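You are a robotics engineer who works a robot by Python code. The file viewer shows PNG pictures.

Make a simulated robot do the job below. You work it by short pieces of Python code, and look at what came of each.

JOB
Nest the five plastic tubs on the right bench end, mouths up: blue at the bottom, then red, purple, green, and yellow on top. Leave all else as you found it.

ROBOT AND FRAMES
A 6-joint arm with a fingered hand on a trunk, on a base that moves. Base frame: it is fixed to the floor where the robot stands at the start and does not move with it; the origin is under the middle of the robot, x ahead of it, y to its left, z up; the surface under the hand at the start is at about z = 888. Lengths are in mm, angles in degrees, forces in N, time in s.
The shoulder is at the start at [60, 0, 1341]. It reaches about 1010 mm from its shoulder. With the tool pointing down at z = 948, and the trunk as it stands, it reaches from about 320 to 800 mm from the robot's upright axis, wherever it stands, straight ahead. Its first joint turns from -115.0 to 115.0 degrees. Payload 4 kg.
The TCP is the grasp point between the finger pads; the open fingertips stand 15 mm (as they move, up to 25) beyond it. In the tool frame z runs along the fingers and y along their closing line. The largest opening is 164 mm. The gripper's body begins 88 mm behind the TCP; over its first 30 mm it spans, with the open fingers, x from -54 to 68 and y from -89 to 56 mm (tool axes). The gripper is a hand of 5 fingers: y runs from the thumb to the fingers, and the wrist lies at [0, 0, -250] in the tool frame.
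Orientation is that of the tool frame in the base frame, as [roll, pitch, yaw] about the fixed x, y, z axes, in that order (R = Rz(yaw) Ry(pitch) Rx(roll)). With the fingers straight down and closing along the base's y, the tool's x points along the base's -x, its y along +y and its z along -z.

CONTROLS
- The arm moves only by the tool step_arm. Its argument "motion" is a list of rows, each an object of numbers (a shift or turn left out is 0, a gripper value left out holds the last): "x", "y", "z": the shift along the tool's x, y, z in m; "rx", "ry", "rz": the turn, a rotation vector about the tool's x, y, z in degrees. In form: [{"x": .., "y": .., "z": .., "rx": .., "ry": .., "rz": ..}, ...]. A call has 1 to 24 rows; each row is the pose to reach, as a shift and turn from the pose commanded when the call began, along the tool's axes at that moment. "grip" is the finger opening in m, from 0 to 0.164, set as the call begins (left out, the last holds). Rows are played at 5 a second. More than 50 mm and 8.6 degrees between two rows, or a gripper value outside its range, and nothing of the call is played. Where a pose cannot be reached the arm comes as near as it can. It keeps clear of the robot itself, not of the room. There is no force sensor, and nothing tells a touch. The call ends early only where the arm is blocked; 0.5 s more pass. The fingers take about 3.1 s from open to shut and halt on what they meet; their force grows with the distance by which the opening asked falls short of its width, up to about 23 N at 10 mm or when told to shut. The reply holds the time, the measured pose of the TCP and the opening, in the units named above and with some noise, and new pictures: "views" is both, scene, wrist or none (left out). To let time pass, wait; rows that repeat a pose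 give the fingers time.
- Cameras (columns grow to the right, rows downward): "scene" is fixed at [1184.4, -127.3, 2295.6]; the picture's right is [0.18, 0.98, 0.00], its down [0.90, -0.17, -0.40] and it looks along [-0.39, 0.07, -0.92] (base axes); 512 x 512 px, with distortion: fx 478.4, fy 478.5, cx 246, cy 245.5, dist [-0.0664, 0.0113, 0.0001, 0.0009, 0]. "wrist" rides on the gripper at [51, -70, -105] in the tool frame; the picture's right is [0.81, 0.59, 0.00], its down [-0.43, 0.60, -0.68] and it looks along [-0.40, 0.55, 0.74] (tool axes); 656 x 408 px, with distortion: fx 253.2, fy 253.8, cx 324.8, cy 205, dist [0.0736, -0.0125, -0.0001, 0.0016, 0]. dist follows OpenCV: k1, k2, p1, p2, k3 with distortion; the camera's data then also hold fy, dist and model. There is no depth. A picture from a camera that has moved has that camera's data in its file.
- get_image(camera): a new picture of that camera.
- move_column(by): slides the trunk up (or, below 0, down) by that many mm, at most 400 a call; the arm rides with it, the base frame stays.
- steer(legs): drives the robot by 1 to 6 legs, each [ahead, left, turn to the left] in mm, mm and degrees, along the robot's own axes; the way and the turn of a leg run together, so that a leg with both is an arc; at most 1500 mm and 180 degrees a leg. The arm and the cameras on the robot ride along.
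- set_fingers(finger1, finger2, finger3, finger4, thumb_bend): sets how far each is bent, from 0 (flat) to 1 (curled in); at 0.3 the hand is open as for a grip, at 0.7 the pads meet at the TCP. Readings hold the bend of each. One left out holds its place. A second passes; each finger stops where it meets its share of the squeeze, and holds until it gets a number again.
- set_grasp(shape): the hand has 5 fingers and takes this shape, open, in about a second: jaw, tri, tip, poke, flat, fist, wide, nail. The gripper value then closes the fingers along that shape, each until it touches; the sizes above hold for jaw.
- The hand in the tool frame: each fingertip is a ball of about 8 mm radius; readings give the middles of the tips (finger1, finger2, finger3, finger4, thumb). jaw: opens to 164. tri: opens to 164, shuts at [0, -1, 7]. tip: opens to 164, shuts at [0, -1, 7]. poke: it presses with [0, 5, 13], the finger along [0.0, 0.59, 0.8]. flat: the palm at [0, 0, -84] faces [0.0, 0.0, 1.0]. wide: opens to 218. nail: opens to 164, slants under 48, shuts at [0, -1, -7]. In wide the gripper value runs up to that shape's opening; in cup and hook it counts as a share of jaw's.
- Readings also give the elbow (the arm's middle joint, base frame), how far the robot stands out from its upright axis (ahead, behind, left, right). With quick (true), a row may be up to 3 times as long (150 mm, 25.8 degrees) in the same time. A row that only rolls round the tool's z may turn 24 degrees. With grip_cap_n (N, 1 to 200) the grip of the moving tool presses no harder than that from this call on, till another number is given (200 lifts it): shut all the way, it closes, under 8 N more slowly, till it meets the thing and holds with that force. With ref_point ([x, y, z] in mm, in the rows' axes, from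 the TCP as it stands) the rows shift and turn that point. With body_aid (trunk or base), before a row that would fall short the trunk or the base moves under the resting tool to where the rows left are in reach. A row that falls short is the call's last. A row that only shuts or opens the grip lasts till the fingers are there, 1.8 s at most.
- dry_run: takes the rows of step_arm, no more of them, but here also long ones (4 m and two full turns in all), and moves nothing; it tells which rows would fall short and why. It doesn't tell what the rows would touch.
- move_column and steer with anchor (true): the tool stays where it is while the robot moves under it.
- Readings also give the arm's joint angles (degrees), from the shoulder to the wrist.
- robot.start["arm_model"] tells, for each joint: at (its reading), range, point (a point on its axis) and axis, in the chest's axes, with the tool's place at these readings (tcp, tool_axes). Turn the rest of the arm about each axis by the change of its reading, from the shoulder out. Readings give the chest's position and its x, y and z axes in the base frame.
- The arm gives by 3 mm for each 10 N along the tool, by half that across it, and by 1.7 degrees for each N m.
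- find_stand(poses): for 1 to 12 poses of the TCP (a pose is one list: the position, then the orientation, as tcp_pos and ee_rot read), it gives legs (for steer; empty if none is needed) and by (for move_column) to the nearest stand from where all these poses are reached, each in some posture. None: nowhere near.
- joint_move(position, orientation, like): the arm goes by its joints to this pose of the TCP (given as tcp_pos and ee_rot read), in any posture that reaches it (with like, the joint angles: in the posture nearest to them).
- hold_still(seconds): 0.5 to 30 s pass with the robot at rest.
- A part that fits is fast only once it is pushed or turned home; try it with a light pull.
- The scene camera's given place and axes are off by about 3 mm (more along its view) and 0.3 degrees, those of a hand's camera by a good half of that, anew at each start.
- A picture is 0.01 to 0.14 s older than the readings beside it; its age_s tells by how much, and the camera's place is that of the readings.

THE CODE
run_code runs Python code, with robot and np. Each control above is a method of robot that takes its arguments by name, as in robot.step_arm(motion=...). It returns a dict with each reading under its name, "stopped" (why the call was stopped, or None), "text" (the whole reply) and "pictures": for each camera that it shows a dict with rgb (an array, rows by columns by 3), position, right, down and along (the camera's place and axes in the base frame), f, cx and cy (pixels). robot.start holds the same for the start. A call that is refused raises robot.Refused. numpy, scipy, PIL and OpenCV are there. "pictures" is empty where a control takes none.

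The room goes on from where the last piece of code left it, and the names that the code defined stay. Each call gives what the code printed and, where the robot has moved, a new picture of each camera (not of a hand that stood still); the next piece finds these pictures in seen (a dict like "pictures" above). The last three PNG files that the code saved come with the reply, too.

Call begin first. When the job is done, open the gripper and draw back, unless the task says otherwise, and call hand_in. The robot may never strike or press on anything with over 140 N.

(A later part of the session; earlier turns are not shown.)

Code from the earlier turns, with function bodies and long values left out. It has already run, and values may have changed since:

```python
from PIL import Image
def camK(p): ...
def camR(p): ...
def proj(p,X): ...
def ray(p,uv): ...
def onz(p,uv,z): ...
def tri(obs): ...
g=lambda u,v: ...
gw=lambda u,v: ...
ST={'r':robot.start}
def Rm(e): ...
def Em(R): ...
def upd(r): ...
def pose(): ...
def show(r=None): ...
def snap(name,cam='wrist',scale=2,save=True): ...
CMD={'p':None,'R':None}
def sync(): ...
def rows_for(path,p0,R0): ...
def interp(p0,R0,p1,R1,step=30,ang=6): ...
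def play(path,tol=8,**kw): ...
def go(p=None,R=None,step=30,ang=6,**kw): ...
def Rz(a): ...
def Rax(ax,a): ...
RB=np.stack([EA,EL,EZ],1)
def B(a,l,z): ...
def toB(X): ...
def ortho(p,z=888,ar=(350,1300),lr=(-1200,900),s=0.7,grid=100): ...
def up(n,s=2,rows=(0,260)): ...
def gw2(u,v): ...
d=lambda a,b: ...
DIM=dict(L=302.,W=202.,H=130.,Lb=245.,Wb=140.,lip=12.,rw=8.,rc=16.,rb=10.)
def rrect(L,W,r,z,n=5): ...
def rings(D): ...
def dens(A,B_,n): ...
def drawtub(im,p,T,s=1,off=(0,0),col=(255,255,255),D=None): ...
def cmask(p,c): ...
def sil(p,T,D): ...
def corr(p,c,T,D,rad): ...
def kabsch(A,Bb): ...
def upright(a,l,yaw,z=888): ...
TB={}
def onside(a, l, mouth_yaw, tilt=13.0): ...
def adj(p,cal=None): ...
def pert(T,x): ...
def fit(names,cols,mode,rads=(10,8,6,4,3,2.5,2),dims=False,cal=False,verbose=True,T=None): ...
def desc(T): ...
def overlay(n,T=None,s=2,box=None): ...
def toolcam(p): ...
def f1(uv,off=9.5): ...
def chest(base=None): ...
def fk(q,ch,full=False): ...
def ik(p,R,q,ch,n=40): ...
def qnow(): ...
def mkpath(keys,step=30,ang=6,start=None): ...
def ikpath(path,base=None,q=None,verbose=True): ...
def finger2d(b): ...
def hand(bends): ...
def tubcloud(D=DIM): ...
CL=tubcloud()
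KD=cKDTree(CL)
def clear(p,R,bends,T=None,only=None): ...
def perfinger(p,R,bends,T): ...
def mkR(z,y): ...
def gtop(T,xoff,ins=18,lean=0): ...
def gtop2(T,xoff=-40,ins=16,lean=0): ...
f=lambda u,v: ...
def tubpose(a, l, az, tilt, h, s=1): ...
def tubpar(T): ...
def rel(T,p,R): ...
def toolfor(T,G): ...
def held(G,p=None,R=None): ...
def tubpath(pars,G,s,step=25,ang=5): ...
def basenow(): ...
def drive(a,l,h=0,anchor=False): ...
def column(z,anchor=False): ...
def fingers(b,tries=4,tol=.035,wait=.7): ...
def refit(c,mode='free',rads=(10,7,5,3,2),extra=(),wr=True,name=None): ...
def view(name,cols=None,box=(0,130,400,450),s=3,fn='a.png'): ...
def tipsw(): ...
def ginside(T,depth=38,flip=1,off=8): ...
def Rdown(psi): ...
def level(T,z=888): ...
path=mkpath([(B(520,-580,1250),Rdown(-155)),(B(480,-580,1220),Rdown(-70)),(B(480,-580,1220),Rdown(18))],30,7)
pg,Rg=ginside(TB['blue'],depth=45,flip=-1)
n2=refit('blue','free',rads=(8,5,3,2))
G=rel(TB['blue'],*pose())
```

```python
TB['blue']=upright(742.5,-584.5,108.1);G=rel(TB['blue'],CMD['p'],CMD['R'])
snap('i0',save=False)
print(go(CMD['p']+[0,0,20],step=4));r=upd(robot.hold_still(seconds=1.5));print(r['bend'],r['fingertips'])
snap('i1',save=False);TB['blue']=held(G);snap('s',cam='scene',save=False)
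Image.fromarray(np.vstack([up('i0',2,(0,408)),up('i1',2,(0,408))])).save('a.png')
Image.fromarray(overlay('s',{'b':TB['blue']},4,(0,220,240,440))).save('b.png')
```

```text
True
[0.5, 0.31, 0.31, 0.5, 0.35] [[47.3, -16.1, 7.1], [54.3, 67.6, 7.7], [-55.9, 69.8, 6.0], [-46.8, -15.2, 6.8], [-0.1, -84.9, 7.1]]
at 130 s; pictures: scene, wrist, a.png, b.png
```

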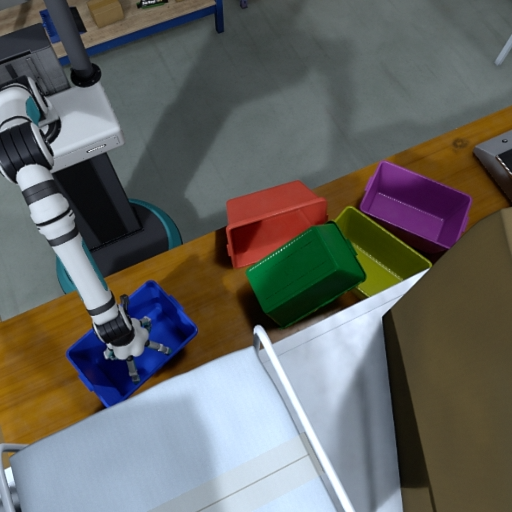

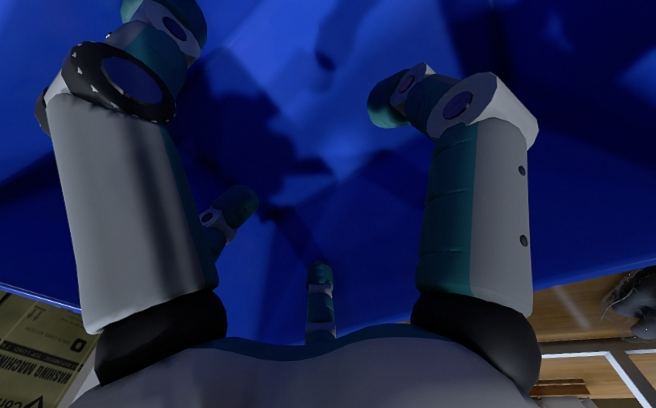

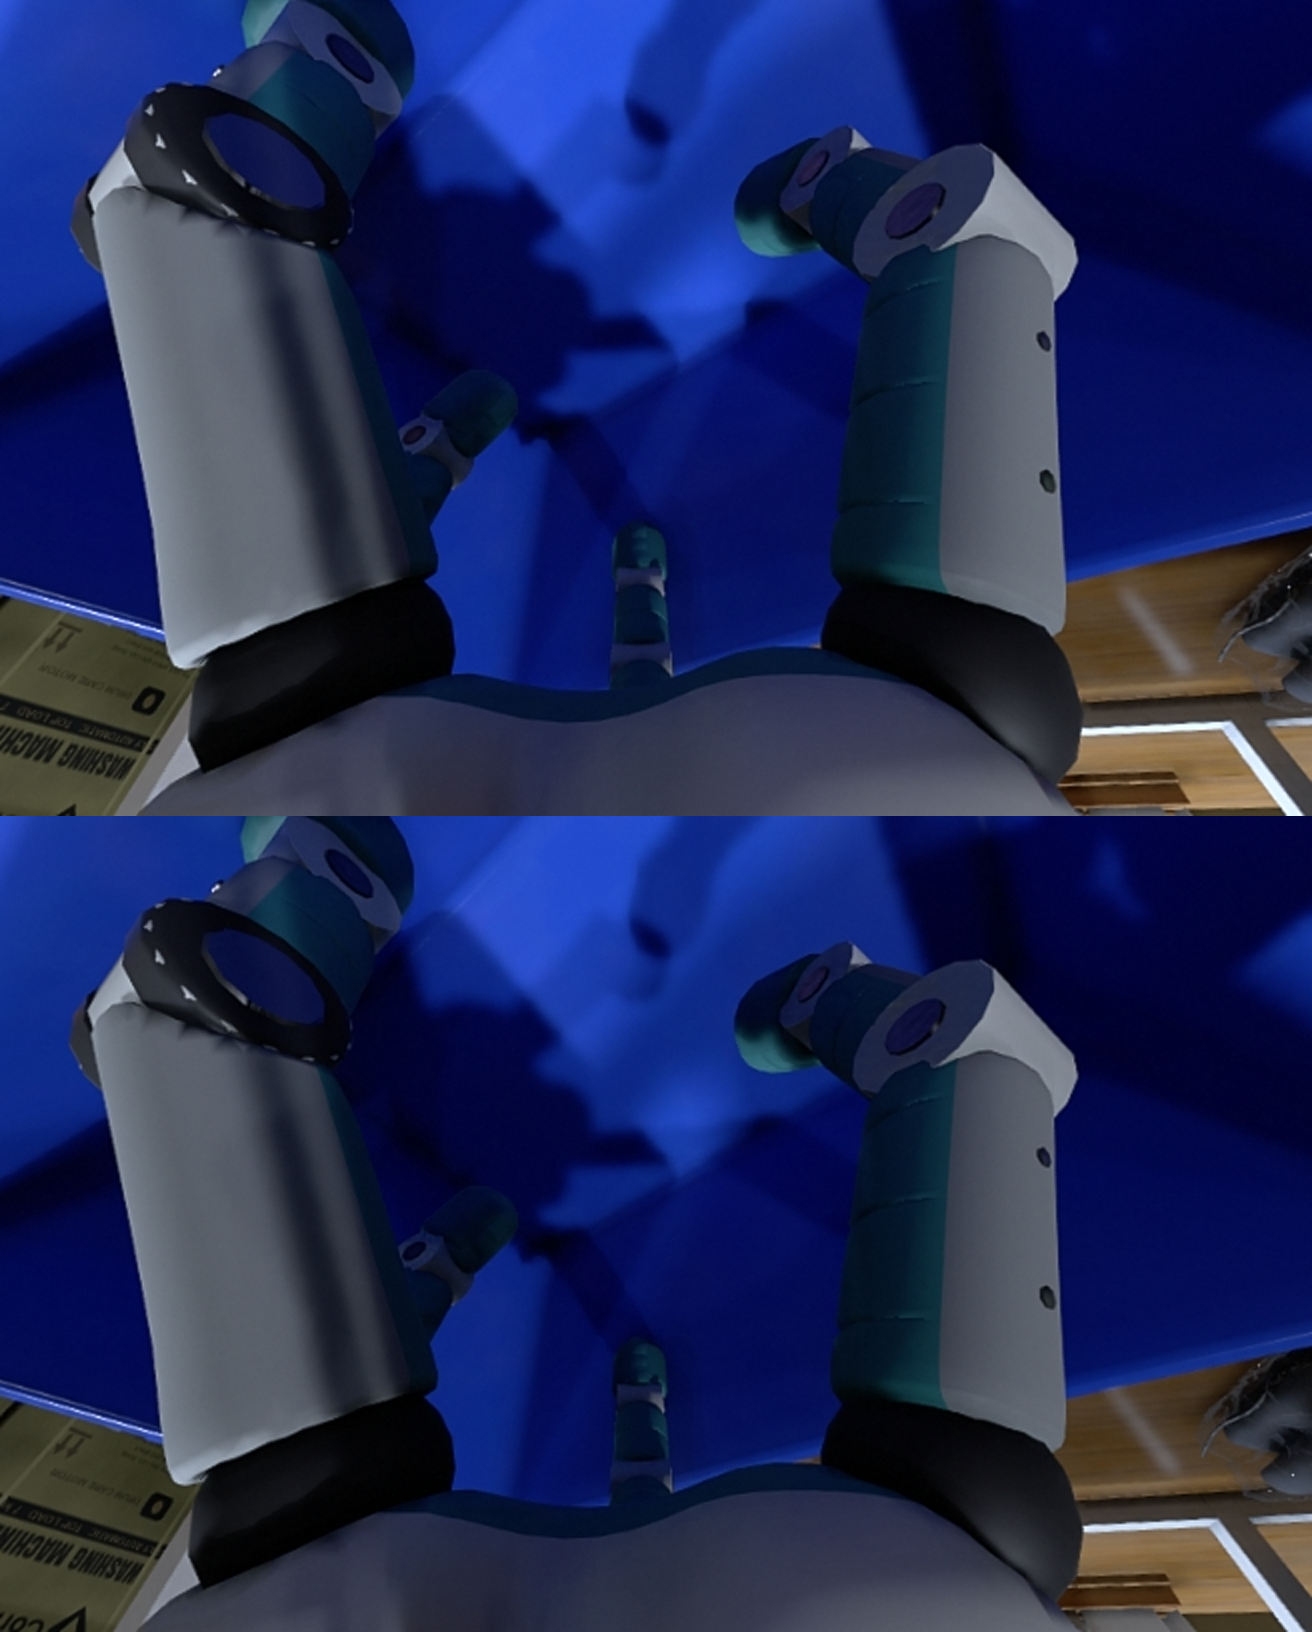

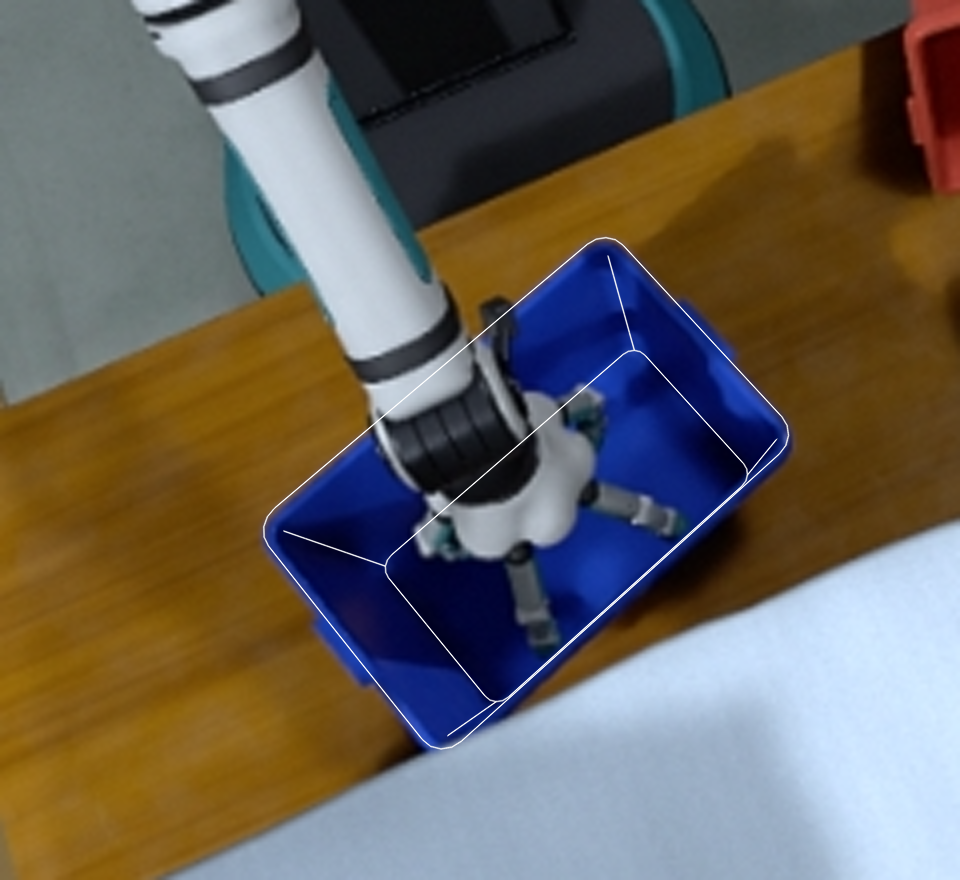

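```python
NEST=(695,-860,180)
k1=toolfor(upright(700,-640,130,913),G);k2=toolfor(upright(*NEST,913),G);k3=toolfor(upright(*NEST,889),G)
path=mkpath([k1,k2],18,4);ikpath(path)
print(play(path));snap('i2',save=False);print(ST['r']['fingertips'])
print(go(*k3,step=5));upd(robot.hold_still(seconds=.5))
fingers([None,.48,.48,None,.48])
print(go(CMD['p']+[0,0,60],step=15));print(go(CMD['p']+[0,0,150]));upd(robot.hold_still(seconds=.5))
TB['blue']=upright(*NEST);n2=refit('blue','up',rads=(8,5,3,2));view(n2,['blue'],(0,220,240,460),4);show()
```

```text
err 0.0 first [ -0.9  52.6  83.9   0.1  43.4 -20.9] last [  24.1   53.    82.4    0.1   44.6 -114.1] margin [ 87.9  65.8  54.3 163.9  36.4  57.9] min|q6| 39 maxstep 6
True
[[47.3, -16.1, 7.1], [53.6, 69.1, 8.8], [-55.9, 69.8, 6.0], [-46.8, -15.2, 6.8], [-0.1, -84.9, 7.1]]
True
[0.5, 0.46, 0.48, 0.5, 0.48] [[47.3, -16.1, 7.1], [32.9, 45.0, 8.3], [-30.7, 42.4, 6.8], [-46.8, -15.2, 6.8], [-0.5, -65.6, 10.0]]
True
True
blue bottom [ 694.1 -859.   888. ] z-axis [0.005, -0.0, 1.0] x-axis [-1.0, 0.007, 0.005] yaw 179.6 [('r42s', 34, 0.61), ('r42w', 84, 0.19)]
{'time_s': 143.9, 'tcp_pos': [889.1, -645.7, 1194.5], 'ee_rot': [179.8, -0.1, -165.1], 'width': 54.6, 'bend': [0.5, 0.48, 0.48, 0.5, 0.48], 'joint angles': [24.1, 36.3, 0.0, 81.8, 0.1, 62.0, -114.2], 'robot x, y, heading': [221.7, -567.2, 15.1], 'chest position': [225.6, -562.9, 1340.0]}
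at 144 s; pictures: scene, wrist, a.png, w_a.png
```

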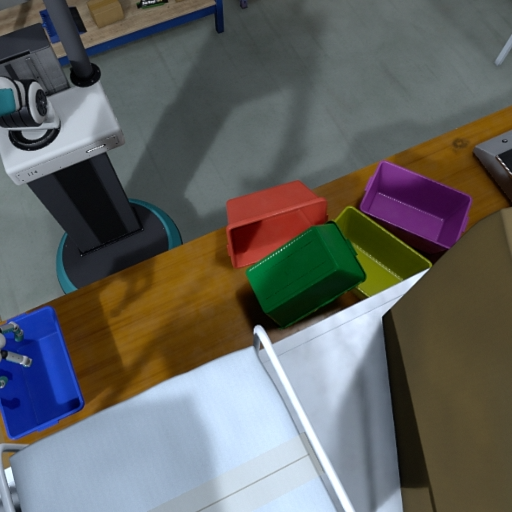

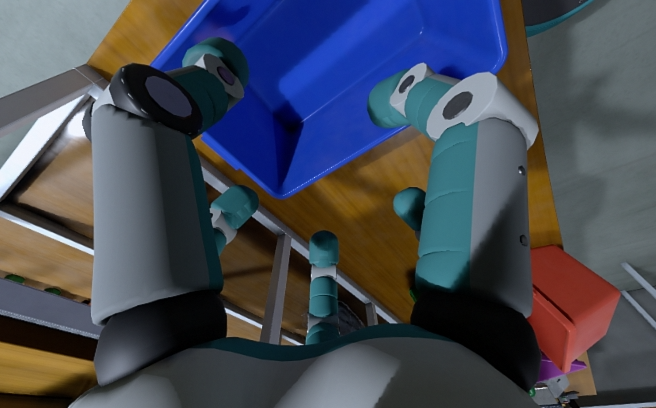

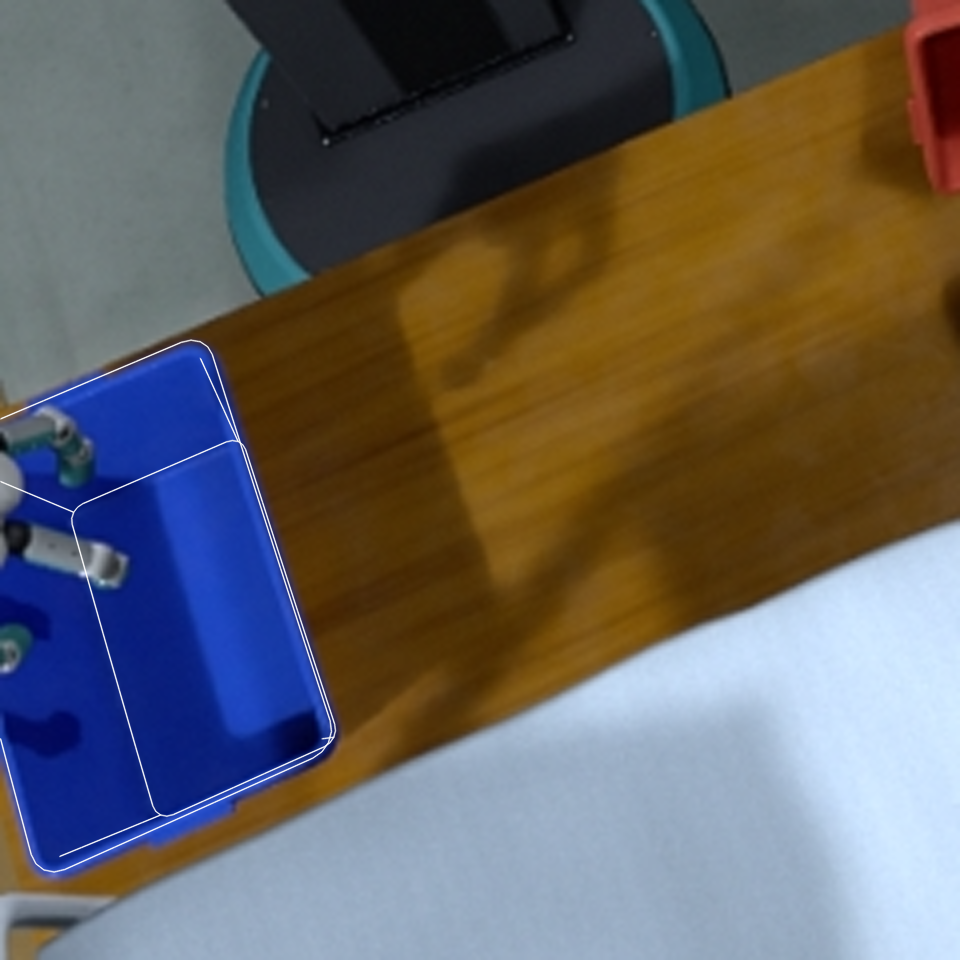

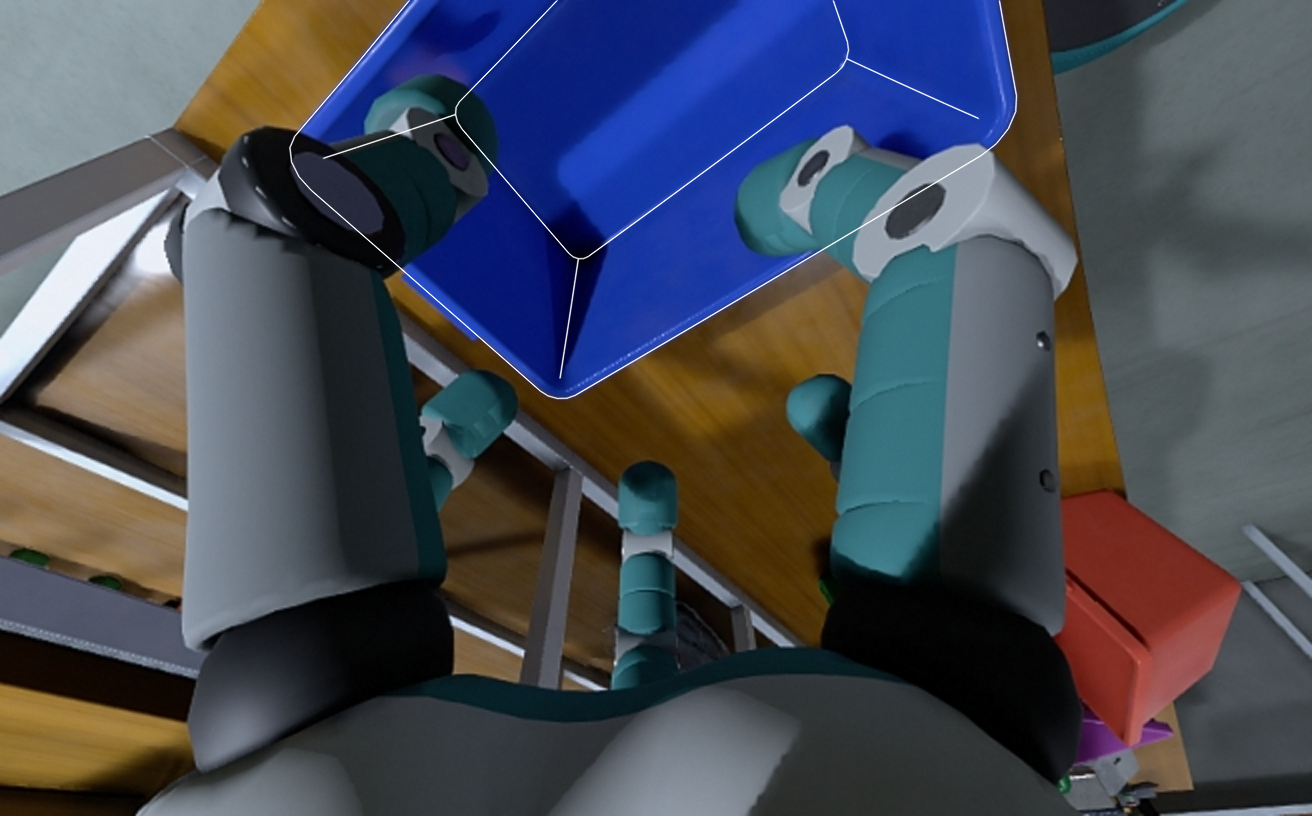

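```python
TB['blue']=level(TB['blue'])
drive(-140,-470,0)
pg,Rg=gtop2(TB['red'],-40,18);G=rel(TB['red'],pg,Rg);x0,s=tubpar(TB['red']);print(x0,s)
pa=mkpath([(B(470,-330,1260),Rdown(150)),(pg-Rg[:,2]*170,Rg)]);Q=ikpath(pa)
pb=mkpath([(pg,Rg)],start=pa[-1]);Q=ikpath(pb,None,Q[-1])
pc=tubpath([x0,x0+[0,0,0,0,18],x0+[8,-280,0,0,18],[640,-470,-15,72,20],[735,-490,-25,50,20]],G,s);Q=ikpath(pc,None,Q[-1])
b=basenow();b[3]=1140
pd=tubpath([[735,-490,-25,50,20],[745,-490,-25,11,20],[745,-490,-25,11,0]],G,s);Q=ikpath(pd,b,Q[-1])
def tubclear(T,others):
    Xw=CL[::7]@T[0].T+T[1];o={}
    for c in others: o[c]=round(float(KD.query((Xw-TB[c][1])@TB[c][0],distance_upper_bound=150)[0].min()),1)
    o['rack']=round(975-toB(Xw)[:,0].max());return o
def minclear(path,bends,G=None,skip=()):
    H_=hand(bends);T={c:TB[c] for c in TB if c not in skip};m={};mt={}
    for p,R in path:
        for k,v in clear(p,R,H_,T).items():
            if k not in m or v[0]<m[k][0]: m[k]=v
        if G is not None:
            for k,v in tubclear(held(G,p,R),T).items(): mt[k]=min(mt.get(k,999),v)
    print('hand',m);
    if G is not None: print('tub',mt)
minclear(pa+pb,[1,.15,.15,0,.2]);minclear((pc+pd)[::2],[1,.26,.26,0,.34],G,('red',))
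```

```text
base [-141.5 -466.7    0.3 1339.9] tcp [ 484.9 -715.1 1193.5]
[507.1 -64.7  -7.7  75.5  -0.4] 1
err 0.0 first [  21.8   34.8   83.8    0.2   61.5 -116.2] last [ -46.1   41.3   77.8  -28.    48.4 -109.3] margin [ 65.9  42.1  53.1 136.   15.7  35.9] min|q6| 48 maxstep 3
err 0.0 first [ -45.2   44.4   76.4  -28.5   46.5 -109.1] last [ -41.1   62.3   63.5  -30.3   40.4 -109.9] margin [ 66.8  62.4  61.5 133.7  34.5  62.1] min|q6| 40 maxstep 4
err 0.0 first [ -41.2   60.9   63.5  -29.6   42.  -110.8] last [-10.   60.4  76.9 -95.8  27.  -59.7] margin [70.8 60.3 47.5 68.2 39.  35.7] min|q6| 18 maxstep 19
err 0.0 first [-11.2  40.2  84.4 -80.8  30.1 -78.1] last [ -18.3   54.8   97.3 -133.    70.5  -20. ] margin [93.7 57.8 47.9 31.  10.5 93.9] min|q6| 30 maxstep 16
hand {'green': (45.5, 'T.2'), 'blue': (174.9, 'T.2'), 'red': (8.5, '4.2'), 'purple': (117.6, '4.2'), 'yellow': (75.1, '4.2'), 'bench': (109, '3.2'), 'rack': (338, 'T.2')}
hand {'green': (58.6, '4.2'), 'blue': (276.2, '2.2'), 'purple': (123.6, '4.2'), 'yellow': (84.5, '4.2'), 'bench': (22, '2.2'), 'rack': (192, '4.2')}
tub {'green': 0.2, 'blue': 87.8, 'purple': 95.5, 'yellow': 12.8, 'rack': 68}
at 147 s; pictures: scene, wrist
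```

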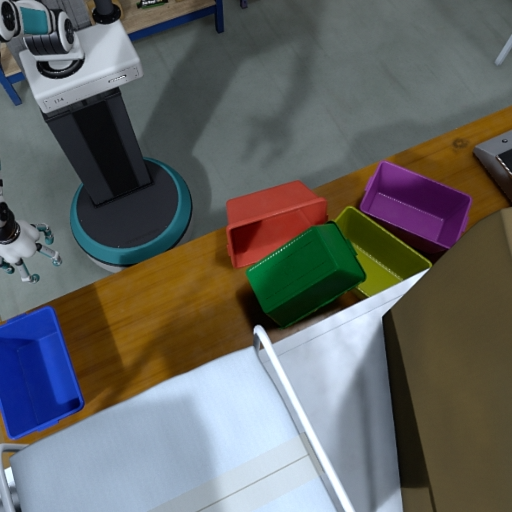

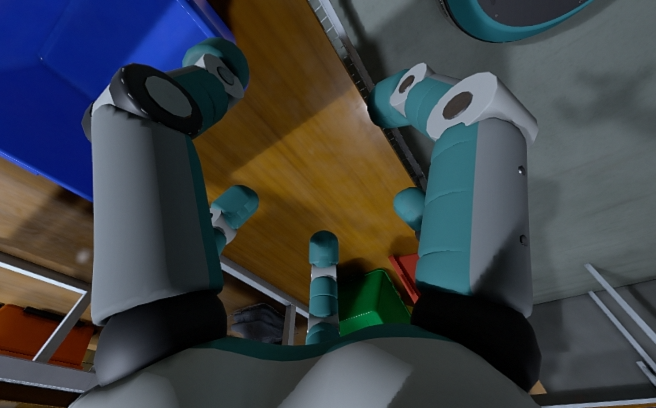

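```python
pc=tubpath([x0,x0+[0,0,0,0,18],x0+[3,-200,4,0,18],x0+[10,-390,4,0,18],[640,-490,-15,72,20],[735,-500,-25,50,20]],G,s)
minclear(pc[::2],[1,.26,.26,0,.34],G,('red',))
fingers([None,.15,.15,0,.2]);fingers([1,None,None,None,None])
print(play(pa));upd(robot.hold_still(seconds=.5));snap('d1',save=False)
print(go(pg-Rg[:,2]*80));upd(robot.hold_still(seconds=.5));print(desc(TB['red']))
n2=refit('red','side',rads=(8,5,3,2),extra=['d1']);view(n2,['red','green'],(150,100,390,340),4);show()
```

```text
hand {'green': (59.9, 'T.2'), 'blue': (258.2, '2.2'), 'purple': (123.6, '4.2'), 'yellow': (84.5, '4.2'), 'bench': (95, '2.2'), 'rack': (192, '4.2')}
tub {'green': 1.6, 'blue': 78.5, 'purple': 95.5, 'yellow': 12.8, 'rack': 68}
[0.5, 0.15, 0.15, 0.08, 0.11] [[47.3, -16.1, 7.1], [64.4, 87.7, -4.0], [-63.8, 88.3, -4.1], [-109.4, -35.9, -10.0], [-0.7, -101.9, -1.5]]
[1.0, 0.15, 0.15, 0.08, 0.32] [[-20.0, 6.3, -47.4], [64.4, 87.7, -4.0], [-63.8, 88.3, -4.1], [-109.4, -35.9, -10.0], [-0.7, -101.9, -1.5]]
True
True
bottom [490.1 -62.8 955.8] z-axis [0.959, -0.13, 0.25] x-axis [0.133, 0.991, 0.005] yaw 82.4
red bottom [489.5 -65.2 956.6] z-axis [0.96, -0.128, 0.25] x-axis [0.134, 0.991, -0.006] yaw 82.3 [('r45s', 46, 0.42), ('r45w', 137, 0.26), ('d1', 97, 0.67)]
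{'time_s': 166.1, 'tcp_pos': [493.9, 105.2, 1111.8], 'ee_rot': [-153.9, 0.3, -83.1], 'width': 104.5, 'bend': [1.0, 0.15, 0.15, 0.08, 0.32], 'joint angles': [-43.3, 50.8, 0.0, 73.3, -30.1, 42.7, -108.3], 'robot x, y, heading': [-17.6, -487.4, 15.1], 'chest position': [-15.6, -482.8, 1339.6]}
at 166 s; pictures: scene, wrist, a.png, w_a.png
```

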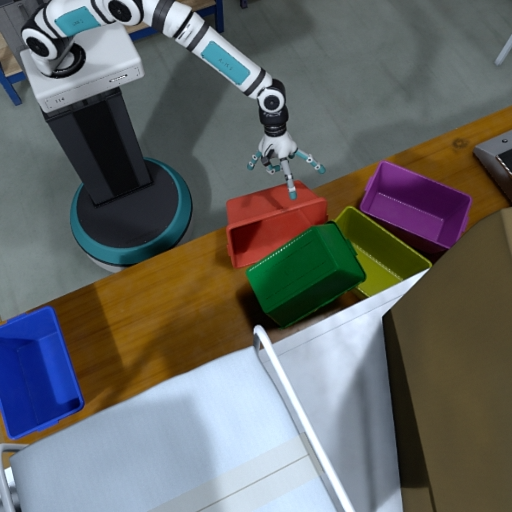

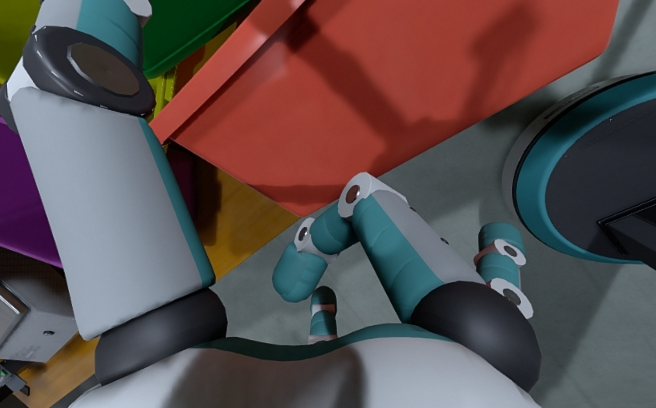

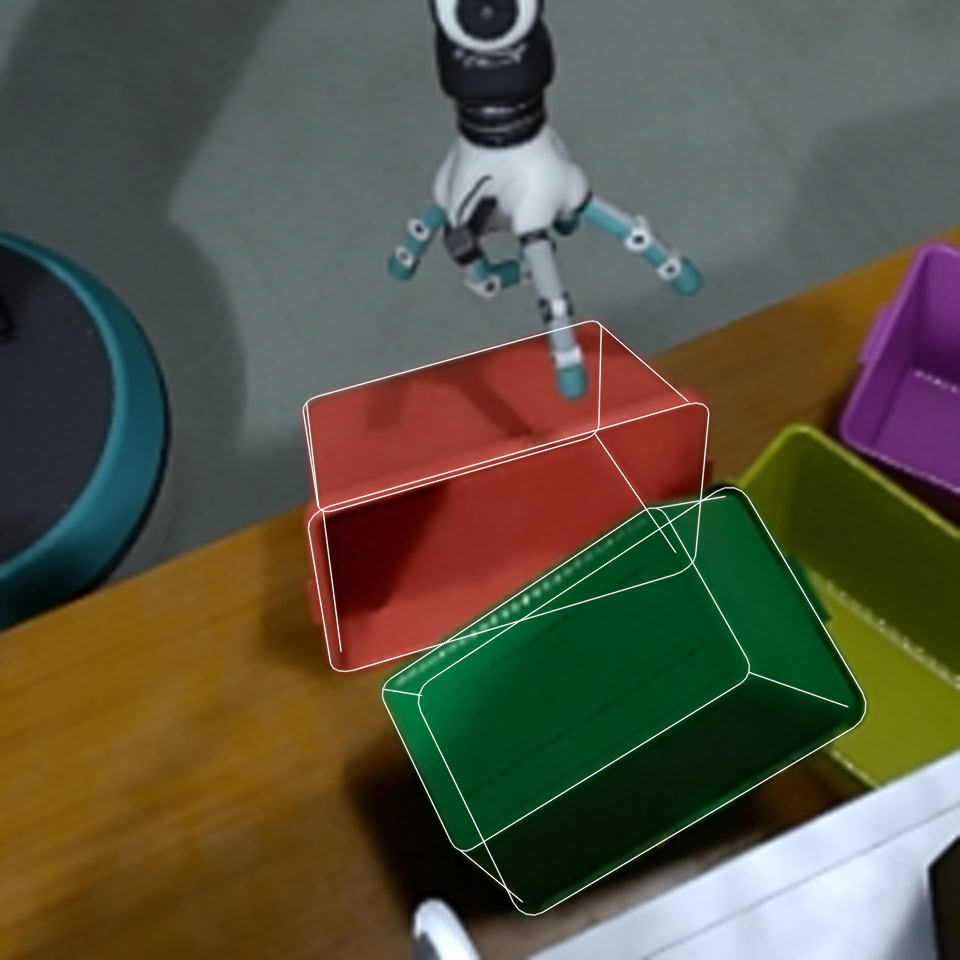

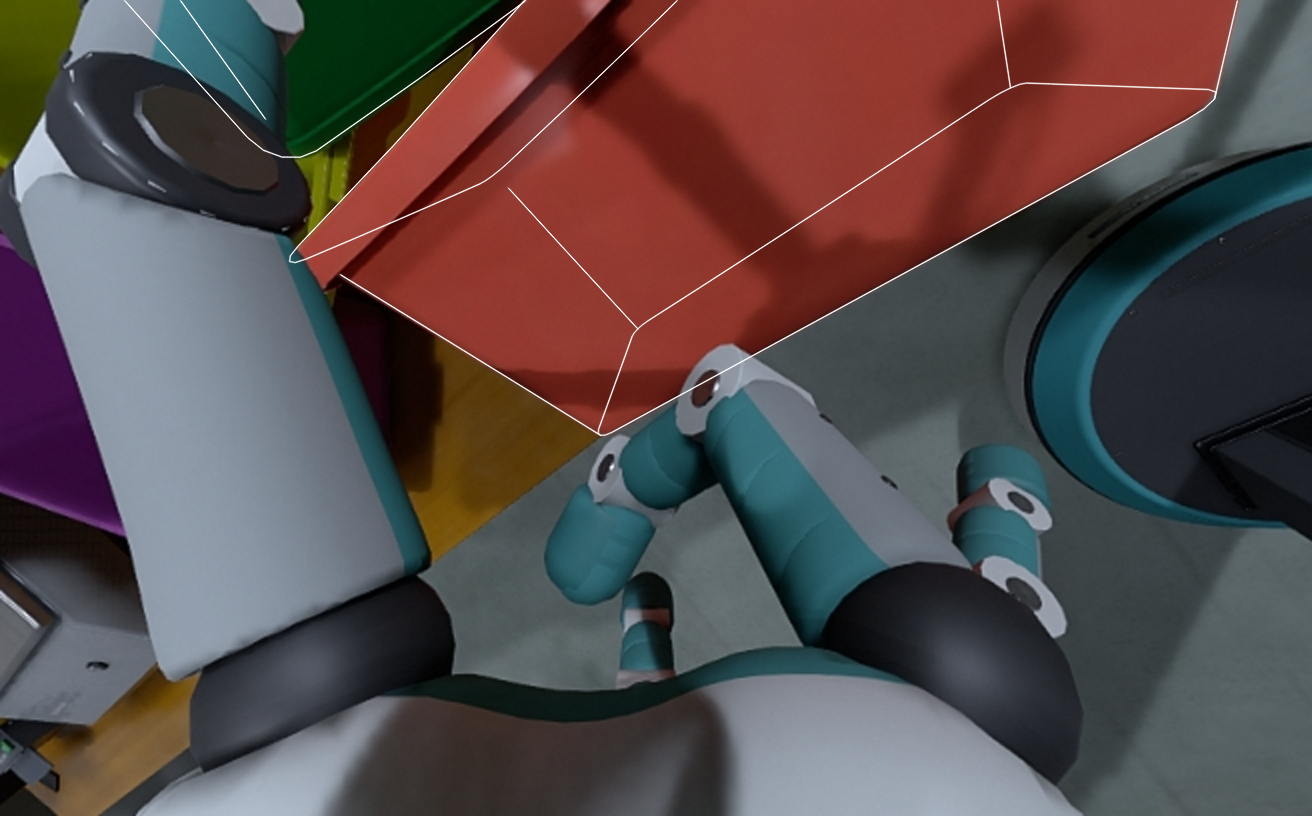

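```python
pg,Rg=gtop2(TB['red'],-40,19)
print(go(pg,Rg,step=12));upd(robot.hold_still(seconds=.5));print(pose()[0]-pg)
r=upd(robot.set_fingers(finger2=.27,finger3=.27,thumb_bend=.26));print(r['bend'],r['fingertips'])
r=upd(robot.set_fingers(finger2=.5,finger3=.5,thumb_bend=.5));r=upd(robot.hold_still(seconds=1.5));print(r['bend'],r['fingertips'])
n=refit('red','side',rads=(14,10,7,5,3,2));G=rel(TB['red'],*pose());print(G[1],Em(G[0]))
print(go(CMD['p']+B(0,-5,14),step=4));r=upd(robot.hold_still(seconds=1));print(r['bend'],r['fingertips'])
TB['red']=held(G);n2=refit('red');G=rel(TB['red'],*pose());print(G[1],Em(G[0]))
view(n2,['red'],(150,100,390,340),4)
x0,s=tubpar(TB['red']);print(x0)
pc=tubpath([x0,x0+[0,-200,0,0,4],x0+[5,-400,0,0,4],[620,-510,-15,72,20],[730,-520,-25,50,20]],G,s)
for p,R in pc[::2]: print(tubpar(held(G,p,R))[0],tubclear(held(G,p,R),['green','yellow','blue']))
```

```text
True
[-0.8  2.1 -0.3]
[1.0, 0.26, 0.27, 0.08, 0.31] [[-20.0, 6.3, -47.4], [55.4, 75.8, 5.1], [-55.1, 75.7, 4.0], [-109.4, -35.9, -10.0], [-0.2, -95.9, 3.6]]
[1.0, 0.29, 0.29, 0.08, 0.33] [[-20.0, 6.3, -47.4], [50.4, 76.0, 6.7], [-50.2, 76.9, 5.1], [-109.4, -35.9, -10.0], [-0.4, -81.0, 8.6]]
red bottom [485.6 -64.7 956.9] z-axis [0.96, -0.116, 0.253] x-axis [0.123, 0.992, -0.012] yaw 82.9 [('r47s', 46, 0.33), ('r47w', 153, 0.24)]
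[40.9 79.1 54.9] [-78.7   0.  179.2]
True
[1.0, 0.29, 0.28, 0.08, 0.33] [[-20.0, 6.3, -47.4], [50.2, 75.9, 6.0], [-52.0, 78.1, 3.5], [-109.4, -35.9, -10.0], [-0.5, -82.2, 10.5]]
red bottom [484.4 -68.1 965.6] z-axis [0.96, -0.116, 0.255] x-axis [0.119, 0.993, 0.003] yaw 83.2 [('r49s', 44, 0.44), ('r49w', 144, 0.37)]
[39.3 81.5 56. ] [-79.1   0.9 179.3]
[501.7 -70.   -6.9  75.2  10.4]
[501.7 -90.   -6.9  75.2  10.8] {'green': 27.0, 'yellow': 30.5, 'blue': inf, 'rack': 319}
[ 501.7 -130.    -6.9   75.2   11.6] {'green': 22.1, 'yellow': 46.0, 'blue': inf, 'rack': 319}
[ 501.7 -170.    -6.9   75.2   12.4] {'green': 17.1, 'yellow': 68.8, 'blue': inf, 'rack': 319}
[ 501.7 -210.    -6.9   75.2   13.2] {'green': 12.3, 'yellow': 86.8, 'blue': inf, 'rack': 319}
[ 501.7 -250.    -6.9   75.2   14. ] {'green': 7.7, 'yellow': 112.8, 'blue': inf, 'rack': 319}
[ 502.2 -290.    -6.9   75.2   14.4] {'green': 3.7, 'yellow': 143.2, 'blue': inf, 'rack': 319}
[ 503.2 -330.    -6.9   75.2   14.4] {'green': 19.4, 'yellow': inf, 'blue': inf, 'rack': 318}
[ 504.2 -370.    -6.9   75.2   14.4] {'green': 45.9, 'yellow': inf, 'blue': inf, 'rack': 317}
[ 505.2 -410.    -6.9   75.2   14.4] {'green': 73.1, 'yellow': inf, 'blue': inf, 'rack': 316}
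[ 506.2 -450.    -6.9   75.2   14.4] {'green': 100.7, 'yellow': inf, 'blue': 135.8, 'rack': 315}
[ 525.6 -476.7   -8.2   74.7   15.4] {'green': 114.7, 'yellow': inf, 'blue': 107.4, 'rack': 292}
[ 563.4 -490.   -10.9   73.6   17.2] {'green': 122.6, 'yellow': inf, 'blue': 91.2, 'rack': 249}
[ 601.1 -503.3  -13.6   72.5   19.1] {'green': 140.1, 'yellow': inf, 'blue': 75.5, 'rack': 206}
[ 642.  -512.   -17.    67.6   20. ] {'green': inf, 'yellow': inf, 'blue': 64.8, 'rack': 161}
[ 686.  -516.   -21.    58.8   20. ] {'green': inf, 'yellow': inf, 'blue': 60.7, 'rack': 115}
[ 730. -520.  -25.   50.   20.] {'green': 147.6, 'yellow': inf, 'blue': 59.1, 'rack': 73}
at 174 s; pictures: scene, wrist, a.png, w_a.png
```

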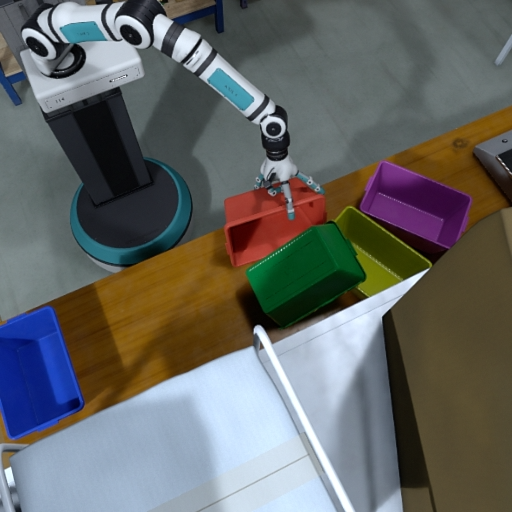

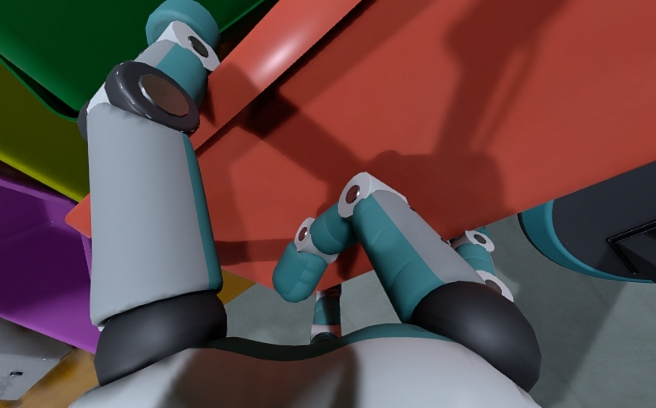

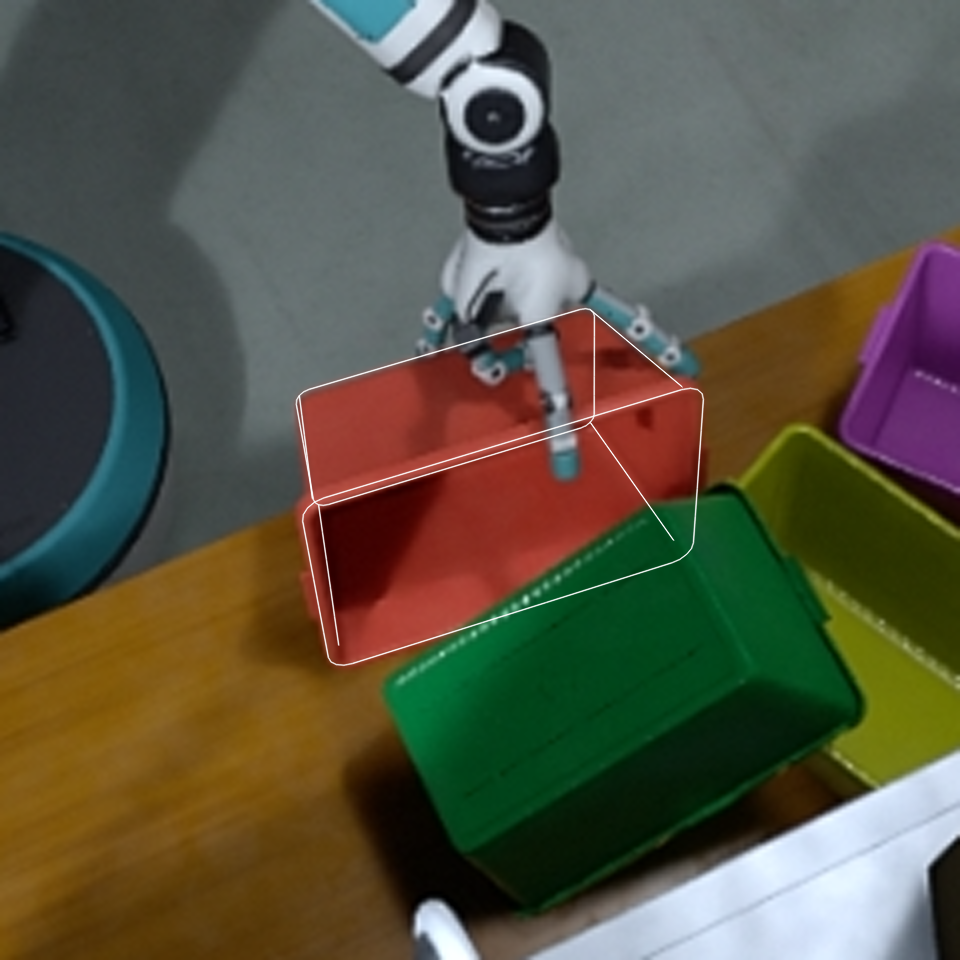

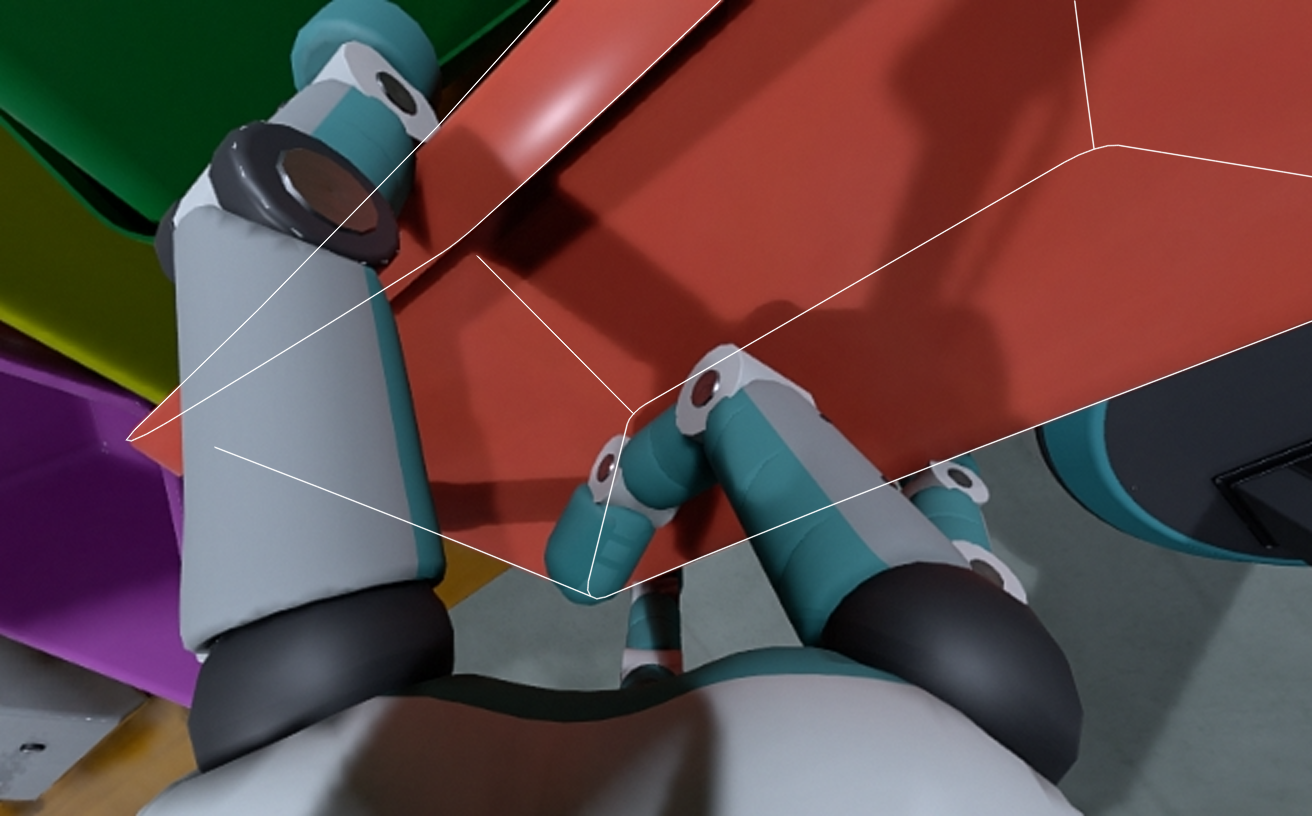

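```python
pc=tubpath([x0,[500,-130,-4,75,14],[497,-230,3,75,15],[497,-310,3,75,15],[515,-430,-8,75,16],[620,-490,-18,72,20],[725,-495,-25,50,20]],G,s,step=16,ang=3)
minclear(pc[::2],[1,.28,.28,0,.34],G,('red',));Q=ikpath(pc)
b=basenow();b[3]=1140
pd=tubpath([[725,-495,-25,50,20],[735,-495,-25,11,20],[735,-495,-25,11,0]],G,s);Qd=ikpath(pd,b,Q[-1])
```

```text
hand {'green': (60.9, 'T.2'), 'blue': (259.3, '2.2'), 'purple': (134.9, '4.2'), 'yellow': (86.4, '4.2'), 'bench': (104, '3.2'), 'rack': (202, '4.2')}
tub {'green': 22.3, 'blue': 83.0, 'purple': 112.0, 'yellow': 28.4, 'rack': 90}
err 0.0 first [ -39.9   58.7   68.   -30.6   39.6 -111. ] last [ -9.3  58.9  78.5 -94.7  27.  -60.2] margin [72.1 58.3 43.7 69.3 41.4 40.2] min|q6| 14 maxstep 11
err 0.0 first [-10.8  39.   85.2 -79.2  30.6 -79.2] last [ -18.3   52.9   99.6 -132.    70.6  -19.4] margin [93.7 56.4 45.9 32.  10.4 92.8] min|q6| 31 maxstep 16
at 174 s; pictures: none, as the robot has not moved
```

```python
ok=play(pc);print(ok,ST['r']['bend'],ST['r']['fingertips']);show()
if ok:
    column(1140,anchor=True)
    TB['red']=held(G);n2=refit('red');G=rel(TB['red'],*pose());print(G[1],Em(G[0]),tubpar(TB['red']))
    x0,s=tubpar(held(G))
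    p2=tubpath([x0,[735,-495,-25,11,20],[735,-495,-25,11,8]],G,s,step=10,ang=2);ikpath(p2)
    print(play(p2));upd(robot.hold_still(seconds=.5));show()
    TB['red']=held(G);n2=refit('red');G=rel(TB['red'],*pose());print(G[1],Em(G[0]),tubpar(TB['red']));print(tipsw())
    view(n2,['red'],(30,180,270,420),4)
```

```text
True [1.0, 0.29, 0.28, 0.08, 0.33] [[-20.0, 6.3, -47.4], [50.2, 75.9, 6.0], [-51.0, 77.9, 3.8], [-109.4, -35.9, -10.0], [-0.1, -80.1, 10.3]]
{'time_s': 184.5, 'tcp_pos': [798.9, -246.6, 1058.9], 'ee_rot': [-129.1, 0.0, -101.4], 'width': 89.7, 'bend': [1.0, 0.29, 0.28, 0.08, 0.33], 'joint angles': [-9.7, 58.4, 0.0, 79.4, -95.5, 27.4, -59.1], 'robot x, y, heading': [-17.6, -487.4, 15.1], 'chest position': [-13.0, -484.4, 1339.1]}
base [-141.4 -466.8    0.3 1142.2] tcp [ 709.6 -442.1 1058.6]
red bottom [ 686.8 -471.6  958.9] z-axis [0.692, -0.332, 0.64] x-axis [0.417, 0.909, 0.02] yaw 65.3 [('r51s', 17, 0.84), ('r51w', 102, 0.19)]
[36.5 82.  57.2] [-78.9   1.9 179.9] (array([ 727.1, -489. ,  -25.6,   50.2,   16.9]), 1)
err 0.0 first [-10.8  40.4  81.4 -69.6  32.4 -88.9] last [ -18.5   51.8  100.4 -130.7   71.1  -20.5] margin [93.5 56.9 45.7 33.3  9.9 83.1] min|q6| 32 maxstep 6
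True
{'time_s': 193.6, 'tcp_pos': [722.9, -233.3, 991.1], 'ee_rot': [-89.8, 0.1, -102.4], 'width': 89.3, 'bend': [1.0, 0.29, 0.28, 0.08, 0.33], 'joint angles': [-18.5, 51.6, 0.0, 100.8, -130.7, 71.4, -20.3], 'robot x, y, heading': [-17.6, -487.4, 15.1], 'chest position': [-14.6, -484.7, 1142.2]}
red bottom [ 673.5 -470.5  908.2] z-axis [0.168, -0.08, 0.983] x-axis [0.431, 0.902, -0.0] yaw 64.5 [('r53s', 35, 0.53), ('r53w', 123, 0.29)]
[38.3 83.  57.6] [-79.1   1.6 179.9] (array([ 734.1, -499.4,  -25.5,   10.7,    8.4]), 1)
[[ 606.4 -370.6  984.7]
 [ 622.1 -457.4  915.1]
 [ 666.4 -366.4  913.3]
 [ 680.4 -308.2 1027.2]
 [ 647.4 -414.3 1070. ]]
at 194 s; pictures: scene, wrist, a.png, w_a.png
```

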